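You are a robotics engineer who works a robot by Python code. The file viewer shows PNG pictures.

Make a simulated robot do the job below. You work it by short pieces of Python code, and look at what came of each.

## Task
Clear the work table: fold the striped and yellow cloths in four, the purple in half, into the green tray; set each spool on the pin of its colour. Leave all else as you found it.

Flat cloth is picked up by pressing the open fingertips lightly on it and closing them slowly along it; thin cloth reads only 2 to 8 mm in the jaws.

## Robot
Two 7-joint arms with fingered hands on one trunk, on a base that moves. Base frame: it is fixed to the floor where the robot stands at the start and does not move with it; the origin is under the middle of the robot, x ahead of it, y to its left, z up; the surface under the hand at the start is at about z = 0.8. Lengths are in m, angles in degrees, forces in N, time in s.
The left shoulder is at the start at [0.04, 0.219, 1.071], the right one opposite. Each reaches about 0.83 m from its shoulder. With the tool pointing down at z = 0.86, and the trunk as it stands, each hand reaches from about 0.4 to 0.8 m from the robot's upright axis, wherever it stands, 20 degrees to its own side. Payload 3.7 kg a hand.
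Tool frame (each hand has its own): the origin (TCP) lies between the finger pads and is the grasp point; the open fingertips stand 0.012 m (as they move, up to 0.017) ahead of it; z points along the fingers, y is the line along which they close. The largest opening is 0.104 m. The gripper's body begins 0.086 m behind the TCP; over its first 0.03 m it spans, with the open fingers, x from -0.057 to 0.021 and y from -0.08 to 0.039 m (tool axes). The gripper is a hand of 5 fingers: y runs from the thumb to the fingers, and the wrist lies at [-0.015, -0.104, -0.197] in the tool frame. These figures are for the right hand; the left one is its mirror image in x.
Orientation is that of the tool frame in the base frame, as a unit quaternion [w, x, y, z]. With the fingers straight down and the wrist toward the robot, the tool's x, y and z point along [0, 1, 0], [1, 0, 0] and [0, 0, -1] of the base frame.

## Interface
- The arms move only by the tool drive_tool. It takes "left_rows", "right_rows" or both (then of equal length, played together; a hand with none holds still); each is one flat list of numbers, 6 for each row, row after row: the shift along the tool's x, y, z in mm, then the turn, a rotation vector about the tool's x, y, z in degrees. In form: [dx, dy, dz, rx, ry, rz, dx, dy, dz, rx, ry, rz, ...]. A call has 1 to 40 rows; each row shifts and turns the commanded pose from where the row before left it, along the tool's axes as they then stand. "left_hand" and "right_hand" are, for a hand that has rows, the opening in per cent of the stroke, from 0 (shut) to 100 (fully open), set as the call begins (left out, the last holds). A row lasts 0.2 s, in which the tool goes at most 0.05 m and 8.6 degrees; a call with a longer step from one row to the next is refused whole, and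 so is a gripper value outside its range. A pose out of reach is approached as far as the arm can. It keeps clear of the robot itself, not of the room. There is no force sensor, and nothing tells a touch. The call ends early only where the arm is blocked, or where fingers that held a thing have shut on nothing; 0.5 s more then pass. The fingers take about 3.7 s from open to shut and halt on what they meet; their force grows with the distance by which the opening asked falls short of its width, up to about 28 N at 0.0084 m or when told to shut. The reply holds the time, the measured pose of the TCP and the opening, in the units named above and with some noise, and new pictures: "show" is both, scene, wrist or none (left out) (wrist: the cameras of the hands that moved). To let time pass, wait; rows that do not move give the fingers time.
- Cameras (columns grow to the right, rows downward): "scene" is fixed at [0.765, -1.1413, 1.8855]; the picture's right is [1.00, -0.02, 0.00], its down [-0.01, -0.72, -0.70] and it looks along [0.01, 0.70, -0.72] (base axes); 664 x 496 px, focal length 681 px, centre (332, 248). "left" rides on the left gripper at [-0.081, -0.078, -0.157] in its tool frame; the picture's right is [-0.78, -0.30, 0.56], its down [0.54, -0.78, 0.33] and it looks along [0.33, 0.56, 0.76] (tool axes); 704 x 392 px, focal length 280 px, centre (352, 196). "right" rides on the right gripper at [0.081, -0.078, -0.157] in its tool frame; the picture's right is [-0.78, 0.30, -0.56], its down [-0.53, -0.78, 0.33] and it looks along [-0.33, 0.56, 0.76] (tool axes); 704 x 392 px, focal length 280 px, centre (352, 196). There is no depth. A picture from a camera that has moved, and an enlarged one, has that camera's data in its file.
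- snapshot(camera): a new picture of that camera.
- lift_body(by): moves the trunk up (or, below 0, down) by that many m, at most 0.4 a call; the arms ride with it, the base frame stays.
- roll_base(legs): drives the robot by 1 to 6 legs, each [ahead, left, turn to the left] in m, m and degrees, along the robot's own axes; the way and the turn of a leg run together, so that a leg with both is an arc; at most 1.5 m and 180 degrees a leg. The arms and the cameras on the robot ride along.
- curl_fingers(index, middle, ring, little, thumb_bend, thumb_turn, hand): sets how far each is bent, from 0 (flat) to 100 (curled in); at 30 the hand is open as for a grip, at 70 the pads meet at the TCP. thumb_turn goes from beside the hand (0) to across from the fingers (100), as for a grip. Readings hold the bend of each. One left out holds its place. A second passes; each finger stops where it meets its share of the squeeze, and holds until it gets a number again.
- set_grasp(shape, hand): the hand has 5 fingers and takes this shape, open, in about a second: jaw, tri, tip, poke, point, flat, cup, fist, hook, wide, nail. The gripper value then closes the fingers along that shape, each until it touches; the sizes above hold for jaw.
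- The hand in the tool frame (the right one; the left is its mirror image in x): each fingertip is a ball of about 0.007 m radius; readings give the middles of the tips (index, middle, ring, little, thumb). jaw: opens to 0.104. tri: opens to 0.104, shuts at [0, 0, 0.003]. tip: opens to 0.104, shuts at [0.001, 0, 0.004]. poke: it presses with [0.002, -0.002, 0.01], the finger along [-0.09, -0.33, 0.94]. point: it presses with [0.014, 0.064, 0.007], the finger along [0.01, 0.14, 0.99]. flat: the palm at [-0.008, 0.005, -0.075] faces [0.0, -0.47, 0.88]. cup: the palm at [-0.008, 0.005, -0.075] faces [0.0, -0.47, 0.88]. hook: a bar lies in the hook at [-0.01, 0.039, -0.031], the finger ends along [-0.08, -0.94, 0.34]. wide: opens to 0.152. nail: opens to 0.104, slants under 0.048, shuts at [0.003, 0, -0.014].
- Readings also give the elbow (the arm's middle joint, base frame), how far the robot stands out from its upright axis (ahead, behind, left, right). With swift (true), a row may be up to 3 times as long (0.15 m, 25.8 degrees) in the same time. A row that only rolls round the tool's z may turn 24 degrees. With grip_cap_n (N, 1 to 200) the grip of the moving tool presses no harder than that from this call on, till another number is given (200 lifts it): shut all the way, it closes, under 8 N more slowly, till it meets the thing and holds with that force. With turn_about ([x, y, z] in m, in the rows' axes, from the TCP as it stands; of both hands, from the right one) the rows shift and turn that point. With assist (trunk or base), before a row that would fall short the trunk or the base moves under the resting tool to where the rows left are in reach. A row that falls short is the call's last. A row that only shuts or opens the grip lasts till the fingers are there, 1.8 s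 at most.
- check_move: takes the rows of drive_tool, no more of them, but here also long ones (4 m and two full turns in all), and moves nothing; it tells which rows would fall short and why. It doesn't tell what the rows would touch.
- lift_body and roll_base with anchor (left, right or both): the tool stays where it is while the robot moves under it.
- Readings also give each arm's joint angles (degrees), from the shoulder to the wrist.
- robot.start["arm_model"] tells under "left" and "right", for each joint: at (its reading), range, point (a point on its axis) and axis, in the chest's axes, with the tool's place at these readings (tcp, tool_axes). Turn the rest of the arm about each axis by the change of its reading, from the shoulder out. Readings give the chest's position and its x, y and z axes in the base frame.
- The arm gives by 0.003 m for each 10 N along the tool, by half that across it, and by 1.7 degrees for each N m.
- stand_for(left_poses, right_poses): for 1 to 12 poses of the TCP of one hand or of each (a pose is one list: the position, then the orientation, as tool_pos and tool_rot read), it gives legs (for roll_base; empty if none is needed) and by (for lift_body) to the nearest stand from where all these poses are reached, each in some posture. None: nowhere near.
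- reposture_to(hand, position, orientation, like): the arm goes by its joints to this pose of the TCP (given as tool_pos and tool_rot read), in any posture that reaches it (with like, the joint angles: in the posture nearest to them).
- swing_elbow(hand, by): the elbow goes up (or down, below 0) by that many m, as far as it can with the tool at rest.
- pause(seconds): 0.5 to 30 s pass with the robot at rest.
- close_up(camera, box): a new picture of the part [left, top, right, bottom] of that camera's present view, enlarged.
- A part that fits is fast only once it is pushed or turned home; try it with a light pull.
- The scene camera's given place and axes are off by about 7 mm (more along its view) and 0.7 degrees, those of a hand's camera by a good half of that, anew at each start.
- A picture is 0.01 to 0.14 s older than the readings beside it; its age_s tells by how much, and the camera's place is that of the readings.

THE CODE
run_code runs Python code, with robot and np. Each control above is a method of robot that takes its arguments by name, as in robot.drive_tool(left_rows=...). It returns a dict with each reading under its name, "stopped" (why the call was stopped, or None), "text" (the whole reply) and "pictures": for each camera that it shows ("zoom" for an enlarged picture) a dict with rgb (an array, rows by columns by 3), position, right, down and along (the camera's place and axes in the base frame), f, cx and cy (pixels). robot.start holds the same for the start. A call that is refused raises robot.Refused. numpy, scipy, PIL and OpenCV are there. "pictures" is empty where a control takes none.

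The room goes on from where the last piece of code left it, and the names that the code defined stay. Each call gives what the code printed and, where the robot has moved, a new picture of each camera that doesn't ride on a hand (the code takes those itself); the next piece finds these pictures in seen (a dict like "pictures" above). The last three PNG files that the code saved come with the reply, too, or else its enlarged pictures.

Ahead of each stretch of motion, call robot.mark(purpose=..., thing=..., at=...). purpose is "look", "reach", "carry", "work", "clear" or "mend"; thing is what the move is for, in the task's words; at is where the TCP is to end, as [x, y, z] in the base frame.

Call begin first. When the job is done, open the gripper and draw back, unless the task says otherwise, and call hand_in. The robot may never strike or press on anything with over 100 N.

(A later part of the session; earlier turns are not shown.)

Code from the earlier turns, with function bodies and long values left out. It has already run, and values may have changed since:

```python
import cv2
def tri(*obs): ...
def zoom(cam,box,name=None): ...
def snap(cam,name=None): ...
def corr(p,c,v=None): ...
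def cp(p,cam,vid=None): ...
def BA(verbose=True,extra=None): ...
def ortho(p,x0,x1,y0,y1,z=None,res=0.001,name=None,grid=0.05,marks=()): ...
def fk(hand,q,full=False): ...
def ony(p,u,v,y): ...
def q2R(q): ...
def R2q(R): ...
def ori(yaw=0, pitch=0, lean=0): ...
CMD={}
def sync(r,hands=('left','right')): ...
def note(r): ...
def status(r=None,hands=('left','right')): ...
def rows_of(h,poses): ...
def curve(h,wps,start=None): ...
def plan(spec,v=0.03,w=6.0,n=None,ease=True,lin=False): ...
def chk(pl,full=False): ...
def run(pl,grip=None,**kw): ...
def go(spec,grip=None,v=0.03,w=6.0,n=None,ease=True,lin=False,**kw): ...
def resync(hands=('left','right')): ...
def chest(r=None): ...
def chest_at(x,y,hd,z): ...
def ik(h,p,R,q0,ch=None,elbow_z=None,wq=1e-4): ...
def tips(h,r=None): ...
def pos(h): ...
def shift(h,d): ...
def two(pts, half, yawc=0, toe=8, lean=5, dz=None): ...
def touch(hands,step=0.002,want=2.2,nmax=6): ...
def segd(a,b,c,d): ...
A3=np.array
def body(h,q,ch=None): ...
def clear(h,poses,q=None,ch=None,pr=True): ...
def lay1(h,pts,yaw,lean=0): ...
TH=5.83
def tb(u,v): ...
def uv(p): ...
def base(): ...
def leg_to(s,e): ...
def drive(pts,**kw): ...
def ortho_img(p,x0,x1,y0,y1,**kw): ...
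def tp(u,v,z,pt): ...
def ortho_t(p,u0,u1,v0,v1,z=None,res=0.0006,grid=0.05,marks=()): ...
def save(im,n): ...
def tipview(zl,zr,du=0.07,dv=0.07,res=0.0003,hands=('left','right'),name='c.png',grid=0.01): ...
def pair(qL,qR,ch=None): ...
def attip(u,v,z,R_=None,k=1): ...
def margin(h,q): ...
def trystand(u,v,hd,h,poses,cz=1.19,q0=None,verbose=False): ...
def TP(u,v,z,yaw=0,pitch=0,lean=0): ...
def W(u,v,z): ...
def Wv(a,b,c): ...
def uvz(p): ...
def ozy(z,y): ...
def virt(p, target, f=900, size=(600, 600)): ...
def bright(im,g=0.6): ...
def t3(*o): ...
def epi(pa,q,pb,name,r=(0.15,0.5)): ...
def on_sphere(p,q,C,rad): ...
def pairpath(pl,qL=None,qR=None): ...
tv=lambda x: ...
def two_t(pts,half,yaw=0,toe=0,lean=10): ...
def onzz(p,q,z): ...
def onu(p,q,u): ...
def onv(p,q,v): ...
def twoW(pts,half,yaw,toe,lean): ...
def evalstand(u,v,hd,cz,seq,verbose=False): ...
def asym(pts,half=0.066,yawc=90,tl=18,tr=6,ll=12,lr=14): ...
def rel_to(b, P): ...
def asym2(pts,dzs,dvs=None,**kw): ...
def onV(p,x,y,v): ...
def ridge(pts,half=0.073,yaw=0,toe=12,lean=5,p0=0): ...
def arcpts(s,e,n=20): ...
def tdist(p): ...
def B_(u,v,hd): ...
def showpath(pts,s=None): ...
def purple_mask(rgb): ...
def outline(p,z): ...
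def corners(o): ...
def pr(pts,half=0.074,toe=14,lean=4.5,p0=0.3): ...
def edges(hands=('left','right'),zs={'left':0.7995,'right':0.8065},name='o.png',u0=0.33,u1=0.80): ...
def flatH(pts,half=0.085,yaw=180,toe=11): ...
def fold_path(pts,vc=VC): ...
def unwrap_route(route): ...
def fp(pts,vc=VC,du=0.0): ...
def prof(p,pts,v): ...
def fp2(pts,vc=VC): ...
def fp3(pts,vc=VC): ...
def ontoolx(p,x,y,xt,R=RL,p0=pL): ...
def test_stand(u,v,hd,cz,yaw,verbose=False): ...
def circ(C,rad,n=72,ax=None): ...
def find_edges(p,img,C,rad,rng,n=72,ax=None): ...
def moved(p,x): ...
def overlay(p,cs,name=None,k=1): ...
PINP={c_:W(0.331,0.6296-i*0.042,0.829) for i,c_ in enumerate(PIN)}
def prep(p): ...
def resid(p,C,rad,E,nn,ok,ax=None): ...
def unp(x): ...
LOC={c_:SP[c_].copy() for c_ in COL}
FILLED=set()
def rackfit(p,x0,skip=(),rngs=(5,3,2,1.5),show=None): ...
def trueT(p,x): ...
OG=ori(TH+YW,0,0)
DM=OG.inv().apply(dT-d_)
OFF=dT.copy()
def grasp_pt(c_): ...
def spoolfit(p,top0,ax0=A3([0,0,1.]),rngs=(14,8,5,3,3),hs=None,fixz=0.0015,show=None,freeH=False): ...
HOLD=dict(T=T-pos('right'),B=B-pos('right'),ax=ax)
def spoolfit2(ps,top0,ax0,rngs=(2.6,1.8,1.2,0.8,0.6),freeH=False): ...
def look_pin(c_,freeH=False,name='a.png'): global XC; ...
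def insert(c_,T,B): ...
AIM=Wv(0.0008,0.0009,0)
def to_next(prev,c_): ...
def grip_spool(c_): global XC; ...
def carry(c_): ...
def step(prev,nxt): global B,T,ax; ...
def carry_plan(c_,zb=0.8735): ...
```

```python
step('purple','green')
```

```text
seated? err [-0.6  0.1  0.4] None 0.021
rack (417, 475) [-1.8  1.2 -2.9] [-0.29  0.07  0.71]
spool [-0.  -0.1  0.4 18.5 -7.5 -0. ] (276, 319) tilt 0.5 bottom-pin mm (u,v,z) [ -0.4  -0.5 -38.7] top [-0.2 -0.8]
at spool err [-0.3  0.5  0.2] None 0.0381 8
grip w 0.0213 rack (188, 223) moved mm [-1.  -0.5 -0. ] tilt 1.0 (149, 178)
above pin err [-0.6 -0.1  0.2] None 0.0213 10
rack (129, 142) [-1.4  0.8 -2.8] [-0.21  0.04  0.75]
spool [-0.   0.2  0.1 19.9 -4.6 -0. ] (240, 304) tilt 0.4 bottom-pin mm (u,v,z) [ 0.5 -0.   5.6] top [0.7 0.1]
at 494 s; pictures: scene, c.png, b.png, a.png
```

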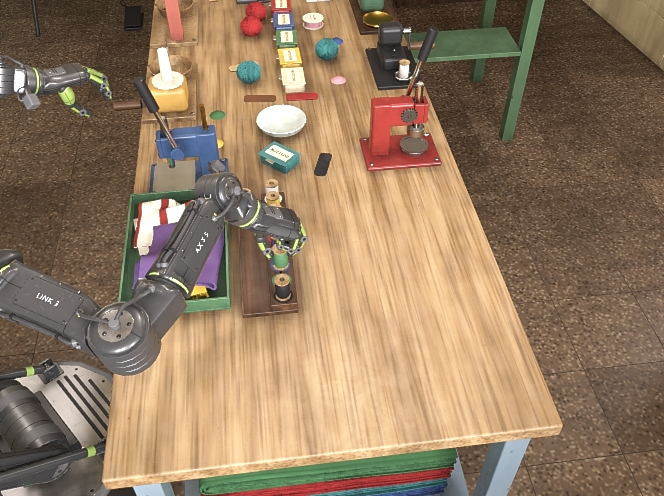

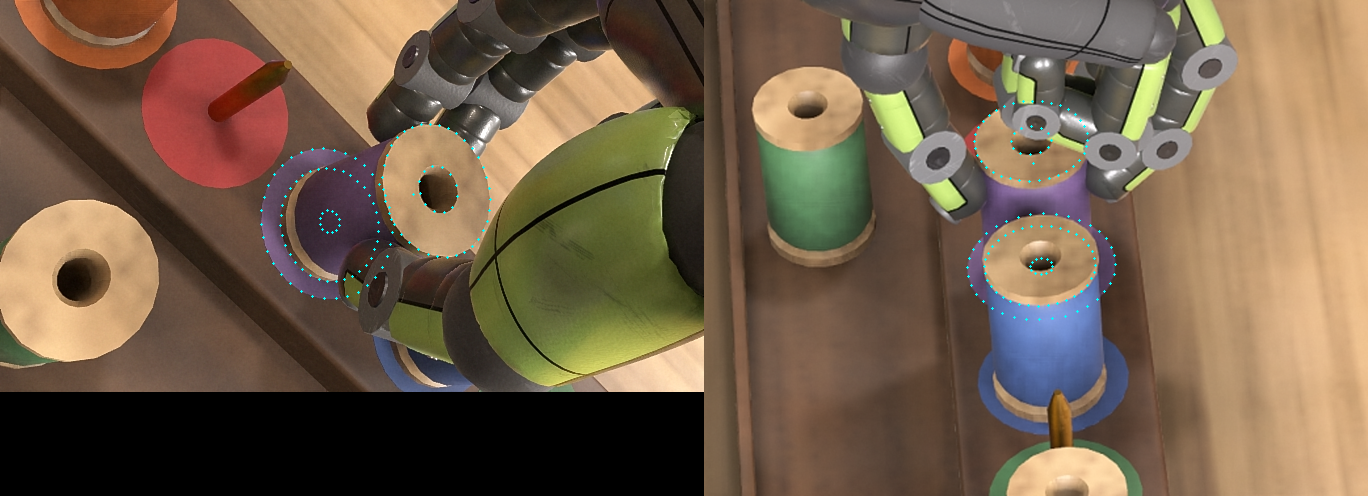

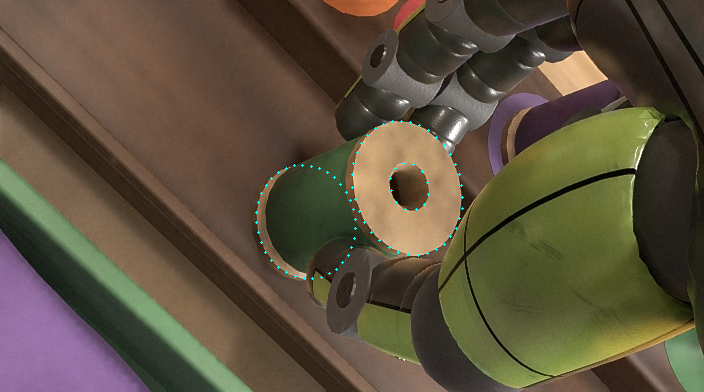

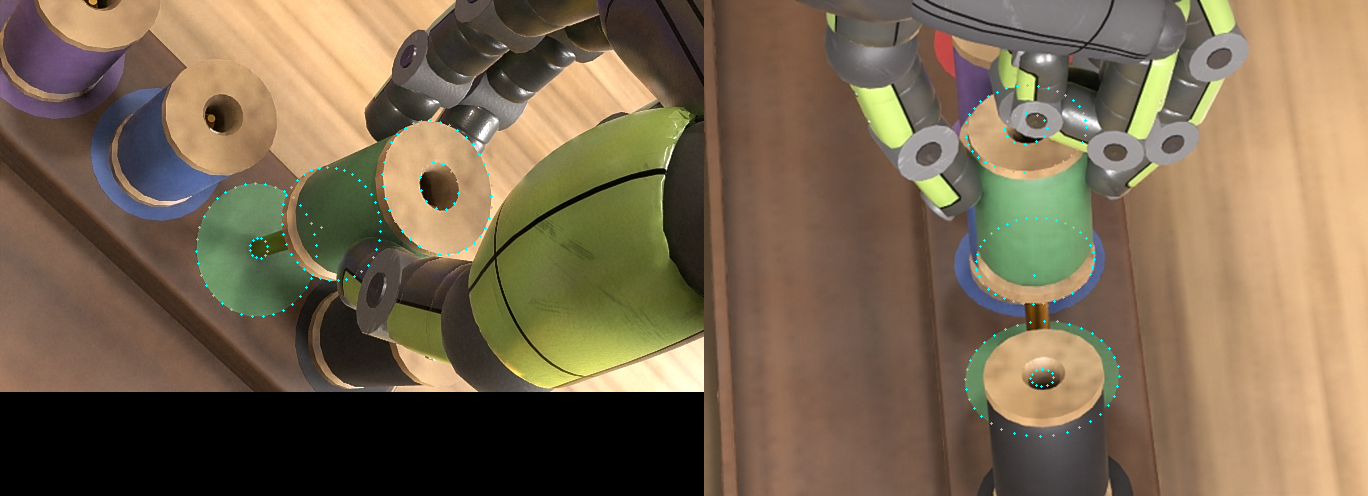

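```python
step('green',None)
if 'green' in FILLED:
    OG2=ori(TH+32,0,0);off2=OFF+OG2.apply(DM)-OG.apply(DM)
    g=LOC['red']-0.0014*OG2.apply([0,1,0])-[0,0,0.0085]-off2+AIM
    p0=CMD['right'][0].copy();d=g-p0;d[2]=0;zt=0.908;mid=ori(TH+30,0,0)
    wp=[(A3([*p0[:2],zt-0.008]),OG),(A3([*(p0+0.15*d)[:2],zt+0.002]),ori(TH+16,0,0)),(A3([*(p0+0.85*d)[:2],zt+0.001]),mid),(A3([*g[:2],zt-0.012]),OG2),(g,OG2)]
    pl=plan({'right':[(q,R_) for q,R_ in wp]},v=0.026);chk(pl);clear('right',pl['right'])
    robot.mark(purpose='clear',thing='green spool',at=[float(x) for x in (*p0[:2],zt)])
    r=go({'right':[(p0,OG)]},n=3,grip={'right':37})
    robot.mark(purpose='reach',thing='red spool',at=[float(x) for x in g])
    r=run(pl);print('at spool err',((pos('right')-CMD['right'][0])*1000).round(1),r['stopped'],r['right_grip_width'])
    snap('right','b.png');zoom('scene',[215,160,305,230],'a.png')
```

```text
seated? err [-0.   0.1  0.1] None 0.0213
rack (117, 136) [-1.7  0.7 -3.1] [-0.21  0.04  0.76]
spool [-0.4  0.3  1.1 -9.4  8.8 -0. ] (215, 292) tilt 1.7 bottom-pin mm (u,v,z) [  0.9  -0.5 -38.1] top [-0.2  0.5]
check: every row is in reach
right fingertips at the last pose, as now bent (base frame): [[0.612, 0.059, 0.852], [0.623, 0.047, 0.852], [0.616, 0.02, 0.922], [0.622, 0.01, 0.927], [0.588, 0.03, 0.853]]
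right min clearance (np.float64(0.05), 'cam', 'lever', 15) lowest 0.957 ik err 0.0 end q [ 78.  38. -74.  88.  51. -75.  54.] elbow [ 0.508 -0.324  1.017]
at spool err [-0.9  0.5  0.7] None 0.0371
at 501 s; pictures: scene, c.png, b.png, a.png
```

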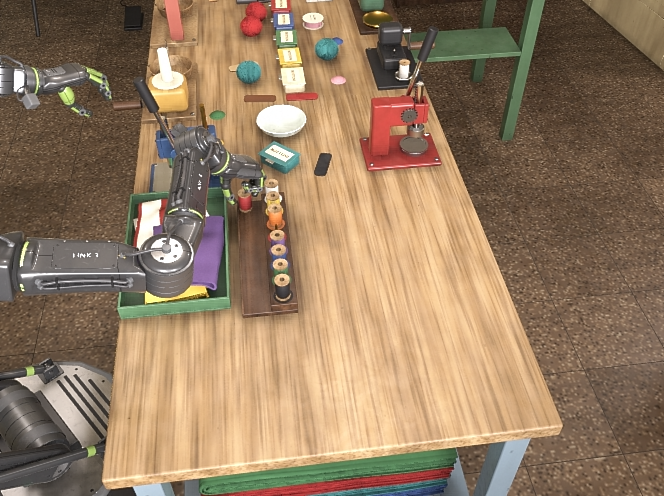

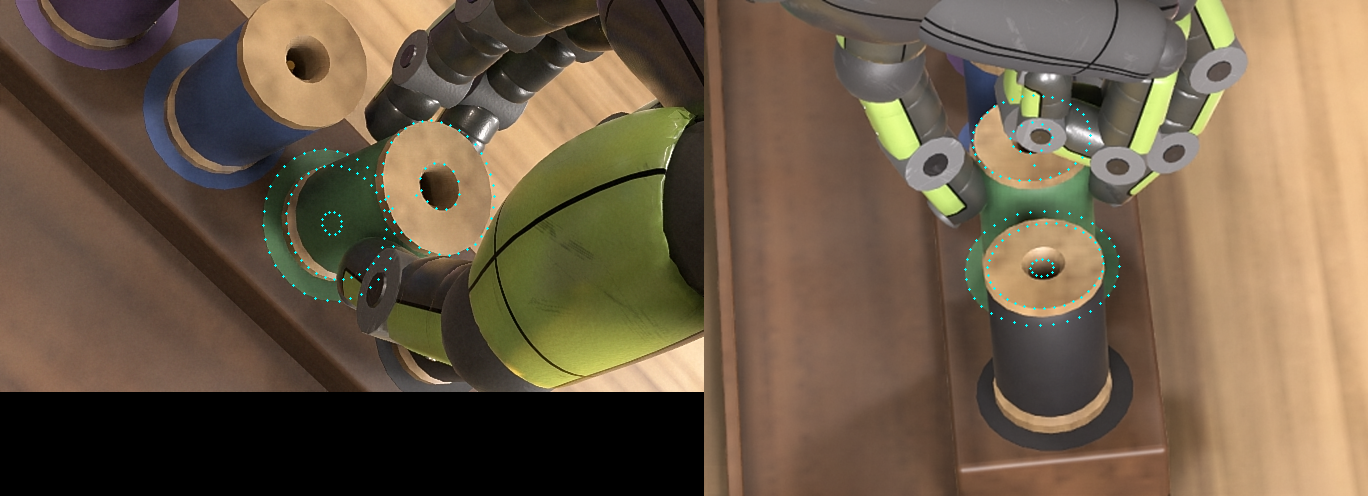

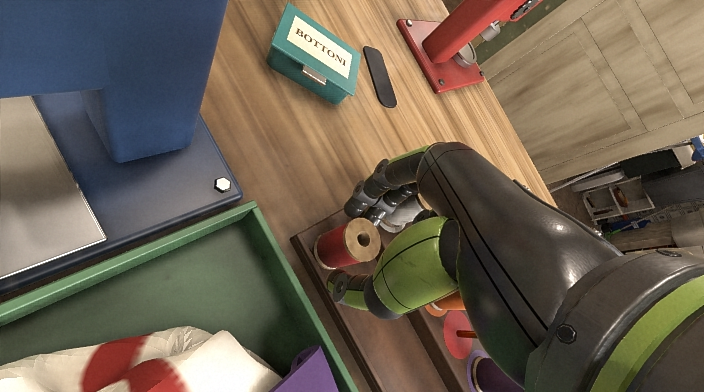

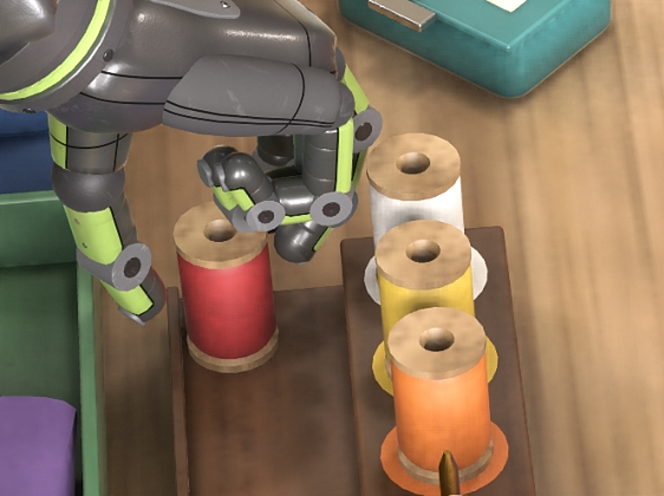

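```python
r=grip_spool('red')
if 0.019<r['right_grip_width']<0.028 and np.degrees(np.arccos(HOLD['ax'][2]))<4:
    Rz=OG*OG2.inv()
    for k in('T','B'): HOLD[k]=HOLD['cor']+Rz.apply(HOLD[k]-HOLD['cor'])
    HOLD['ax']=Rz.apply(HOLD['ax'])
    p0=CMD['right'][0];tgt=A3([*PINP['red'][:2],0.8735])-HOLD['B']+Wv(0.0012,-0.0005,0);zt=0.891-HOLD['B'][2];d=tgt-p0;d[2]=0
    wp=[(p0+[0,0,0.048],OG2),(A3([*(p0+0.12*d)[:2],zt-0.003]),ori(TH+29,0,0)),(A3([*(p0+0.5*d)[:2],zt+0.003]),ori(TH+22,0,0)),(A3([*(p0+0.95*d)[:2],zt-0.002]),OG),(tgt,OG)]
    pl=plan({'right':wp},v=0.025)
    robot.mark(purpose='carry',thing='red spool',at=[float(x) for x in tgt-[0,0,0.044]])
    r=run(pl);print('above pin err',((pos('right')-CMD['right'][0])*1000).round(1),r['stopped'],r['right_grip_width'])
    T,ax,B=look_pin('red')
```

```text
grip w 0.0213 rack (64, 77) moved mm [-1.9 -3.5 -0. ] tilt 2.5 (148, 176)
above pin err [-0.4 -0.2  0.8] None 0.0213
rack (62, 70) [-1.9  1.2 -2.6] [-0.29  0.05  0.73]
spool [ 0.2  0.3 -0.2 38.5 10.1 -0. ] (307, 340) tilt 0.3 bottom-pin mm (u,v,z) [0.6 0.8 6. ] top [0.5 0.6]
at 506 s; pictures: scene, b.png, a.png
```

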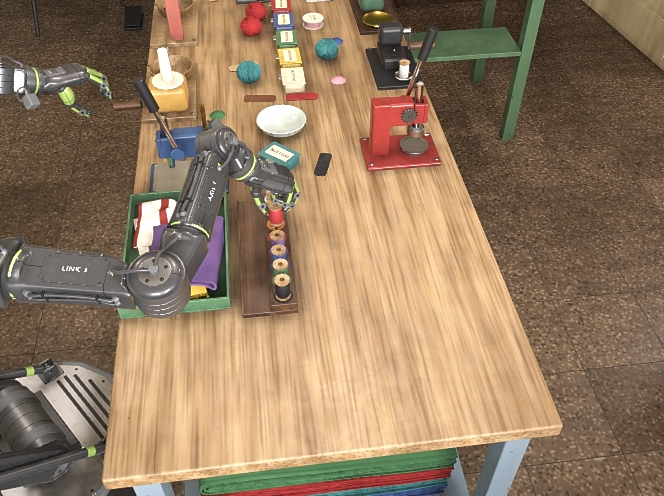

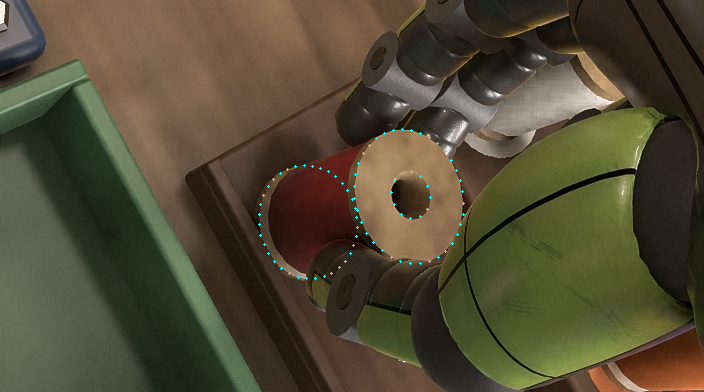

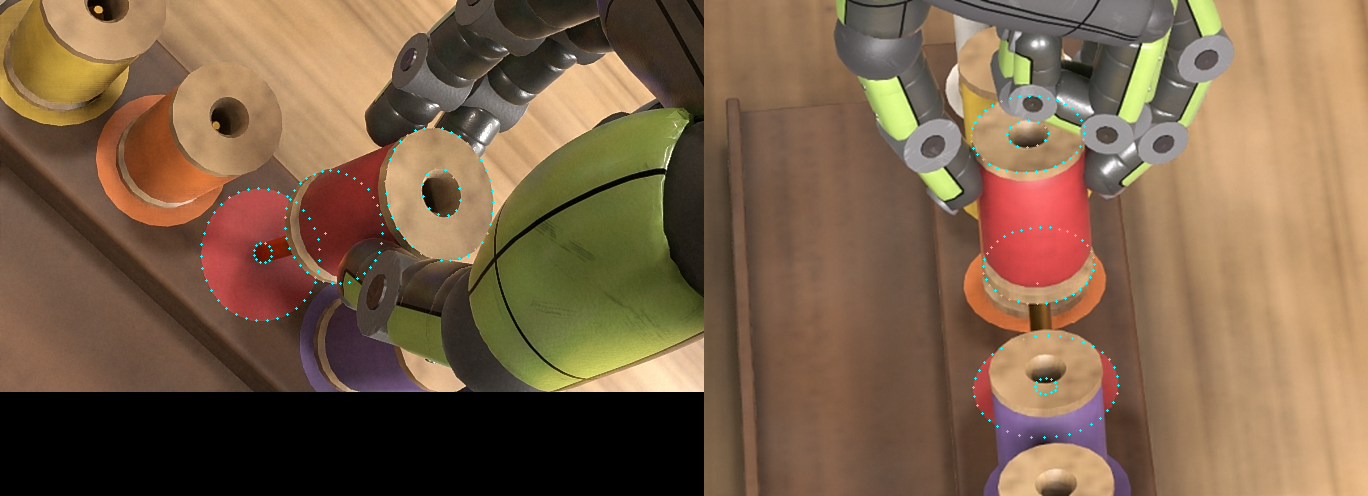

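```python
step('red',None)
if 'red' in FILLED:
    p0=CMD['right'][0].copy();end=W(0.17,0.36,1.0)
    robot.mark(purpose='clear',thing='red spool',at=[float(x) for x in end])
    r=go({'right':[(p0,OG)]},n=3,grip={'right':38})
    pl=plan({'right':[(p0+[0,0,0.035],OG),(W(0.30,0.485,0.955),ori(TH+14,2,0)),(end,ori(TH+14,10,0))]},v=0.028);chk(pl)
    r=run({'right':pl['right'][:3]}) if False else run(pl,grip={'right':45});status()
    r_=snap('right');zr=zoom('right',[0,0,470,300],'b.png');zoom('scene',[205,165,330,325],'a.png')
```

```text
seated? err [-1.1  0.4  0.2] None 0.0213
rack (55, 68) [-2.1  1.1 -2.7] [-0.3   0.05  0.73]
spool [ 0.   0.4  0.3 20.8 28.  -0. ] (242, 304) tilt 1.5 bottom-pin mm (u,v,z) [ -0.4  -0.4 -38.5] top [-1.4  0.4]
check: every row is in reach
right fingertips at the last pose, as now bent (base frame): [[0.561, -0.218, 1.001], [0.567, -0.235, 1.001], [0.531, -0.265, 1.054], [0.534, -0.277, 1.061], [0.513, -0.245, 0.992]]
t 512.2 stopped None base [0.0182, -0.223, 41.8] chest z 1.0697
  left [0.2672 0.2195 0.9796] err mm [-1.  -0.5  0.7] deg [ 0.1 -0.   0. ] w 0.0392 bend [55.0, 55.0, 55.0, 55.0, 56.0, 100.0] 
     q [87.4, 57.5, -77.0, 136.4, 36.4, -79.9, 75.2] elbow [-0.1289, 0.2828, 1.0659]
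  right [ 0.5382 -0.2357  1.    ] err mm [-1.  -0.3  0. ] deg [0.3 0.1 0.1] w 0.0448 bend [52.0, 52.0, 95.0, 96.0, 54.0, 100.0] 
     q [85.5, 87.5, -57.2, 139.5, 66.5, -93.3, 68.5] elbow [0.431, -0.574, 1.079]
at 512 s; pictures: scene, c.png, b.png, a.png
```

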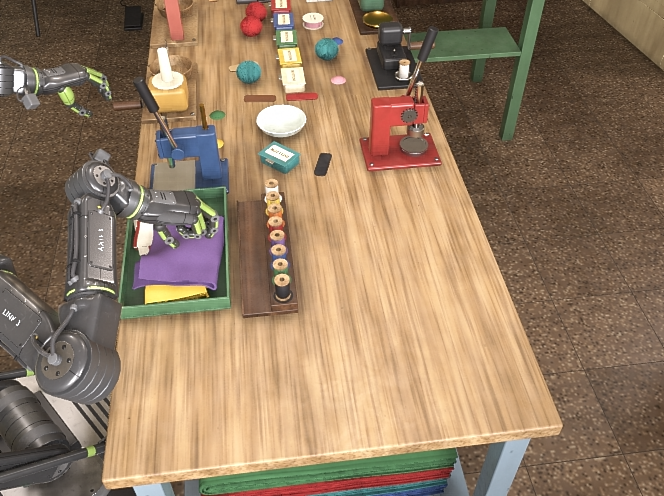

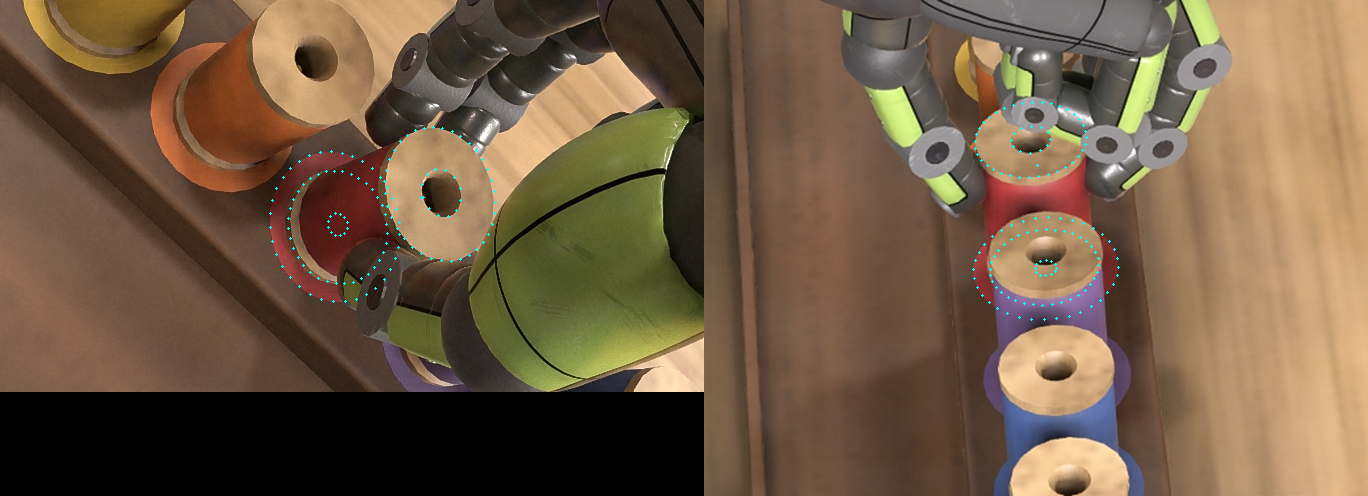

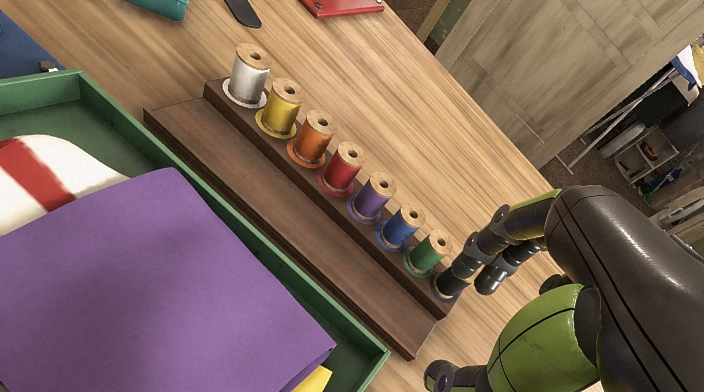

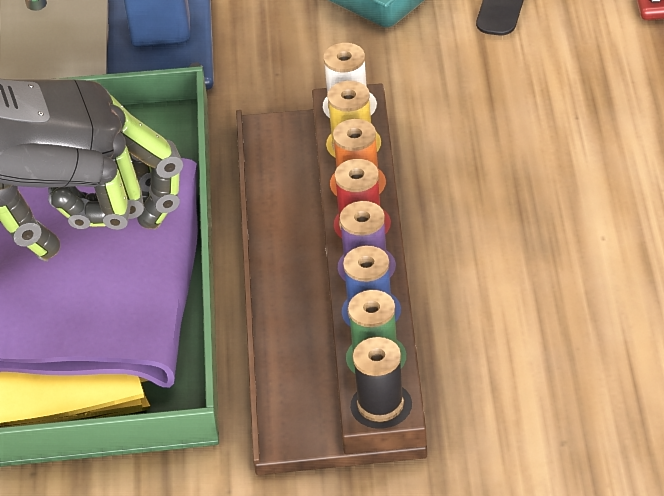

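```python
robot.mark(purpose='clear',thing='work table',at=[float(x) for x in W(-0.08,0.36,1.0)])
b=uv(base());r=drive([B_(b[0]-0.25,b[1],base()[2]-TH)])
r=go({h:[CMD[h]] for h in CMD},n=1,grip={'left':100,'right':100},grip_cap_n=200);status()
s=snap('scene');s0=robot.start['pictures']['scene']
save(np.hstack([s0['rgb'],s['rgb']]),'a.png')
a=cv2.GaussianBlur(s0['rgb'].astype(np.float32),(0,0),1.2);b_=cv2.GaussianBlur(s['rgb'].astype(np.float32),(0,0),1.2);b_*=np.median(a.reshape(-1,3),0)/np.median(b_.reshape(-1,3),0)
save(np.clip(np.abs(a-b_).max(2)*3,0,255).astype(np.uint8),'b.png')
zz=cp(zoom('scene',[105,172,310,325],'c.png'),'scene')
```

```text
[[-0.2023, 0.1468, 0.0]]
t 516.0 stopped None base [-0.2286, -0.2517, 41.7] chest z 1.0697
  left [0.0195 0.1905 0.9796] err mm [ 0.5  0.1 -0.2] deg [ 0.1 -0.1  0. ] w 0.1029 bend [31.0, 30.0, 30.0, 31.0, 30.0, 97.0] 
     q [87.4, 57.5, -77.0, 136.4, 36.4, -79.9, 75.2] elbow [-0.3771, 0.255, 1.0661]
  right [ 0.2892 -0.2653  1.0001] err mm [ 0.6  0.2 -0.2] deg [0. 0. 0.] w 0.1026 bend [30.0, 30.0, 95.0, 96.0, 30.0, 97.0] 
     q [85.5, 87.4, -57.2, 139.4, 66.5, -93.4, 68.5] elbow [0.1808, -0.602, 1.0789]
at 516 s; pictures: scene, a.png, b.png, c.png
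```

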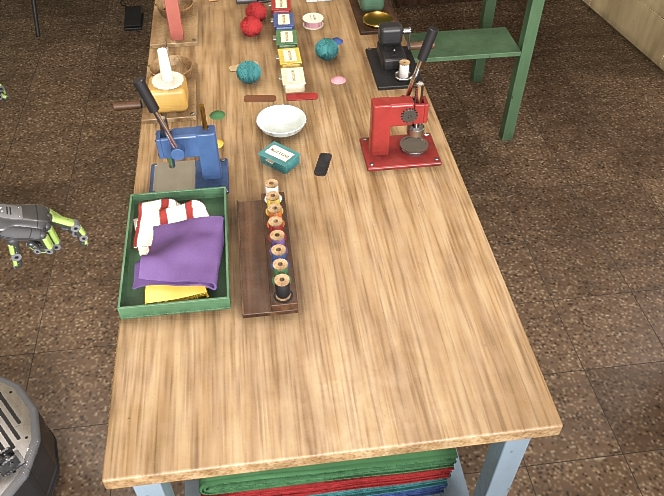

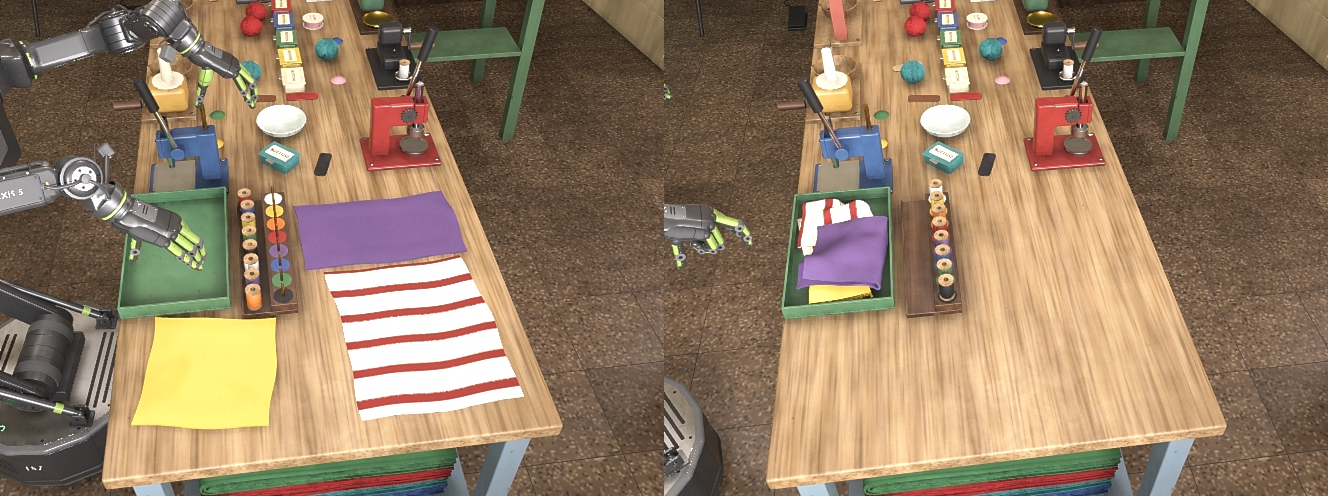

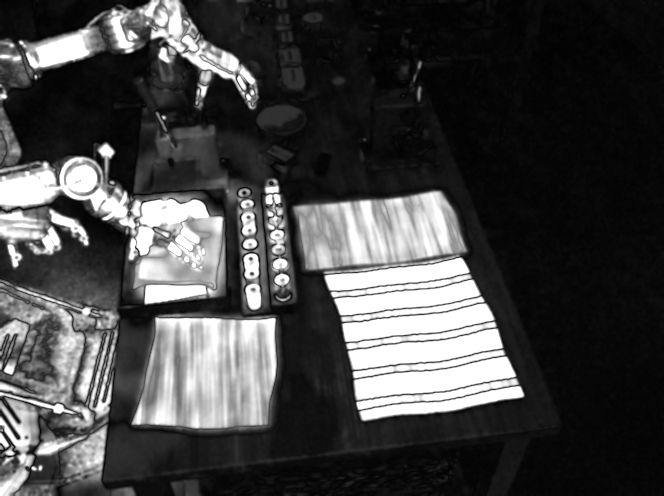

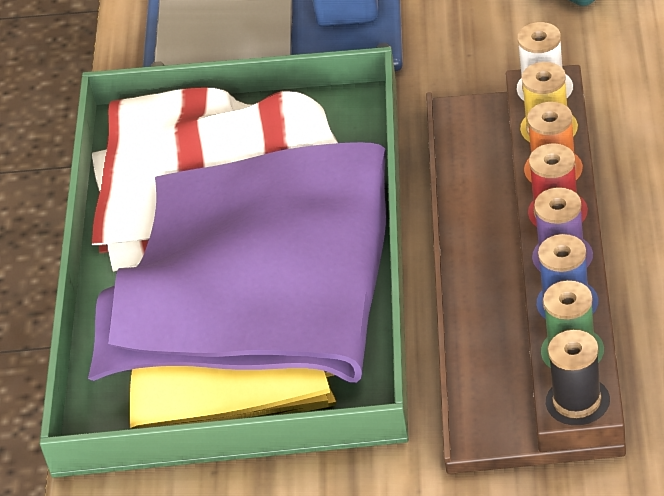

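Request:
hand_in()

```text
Handed in.
```

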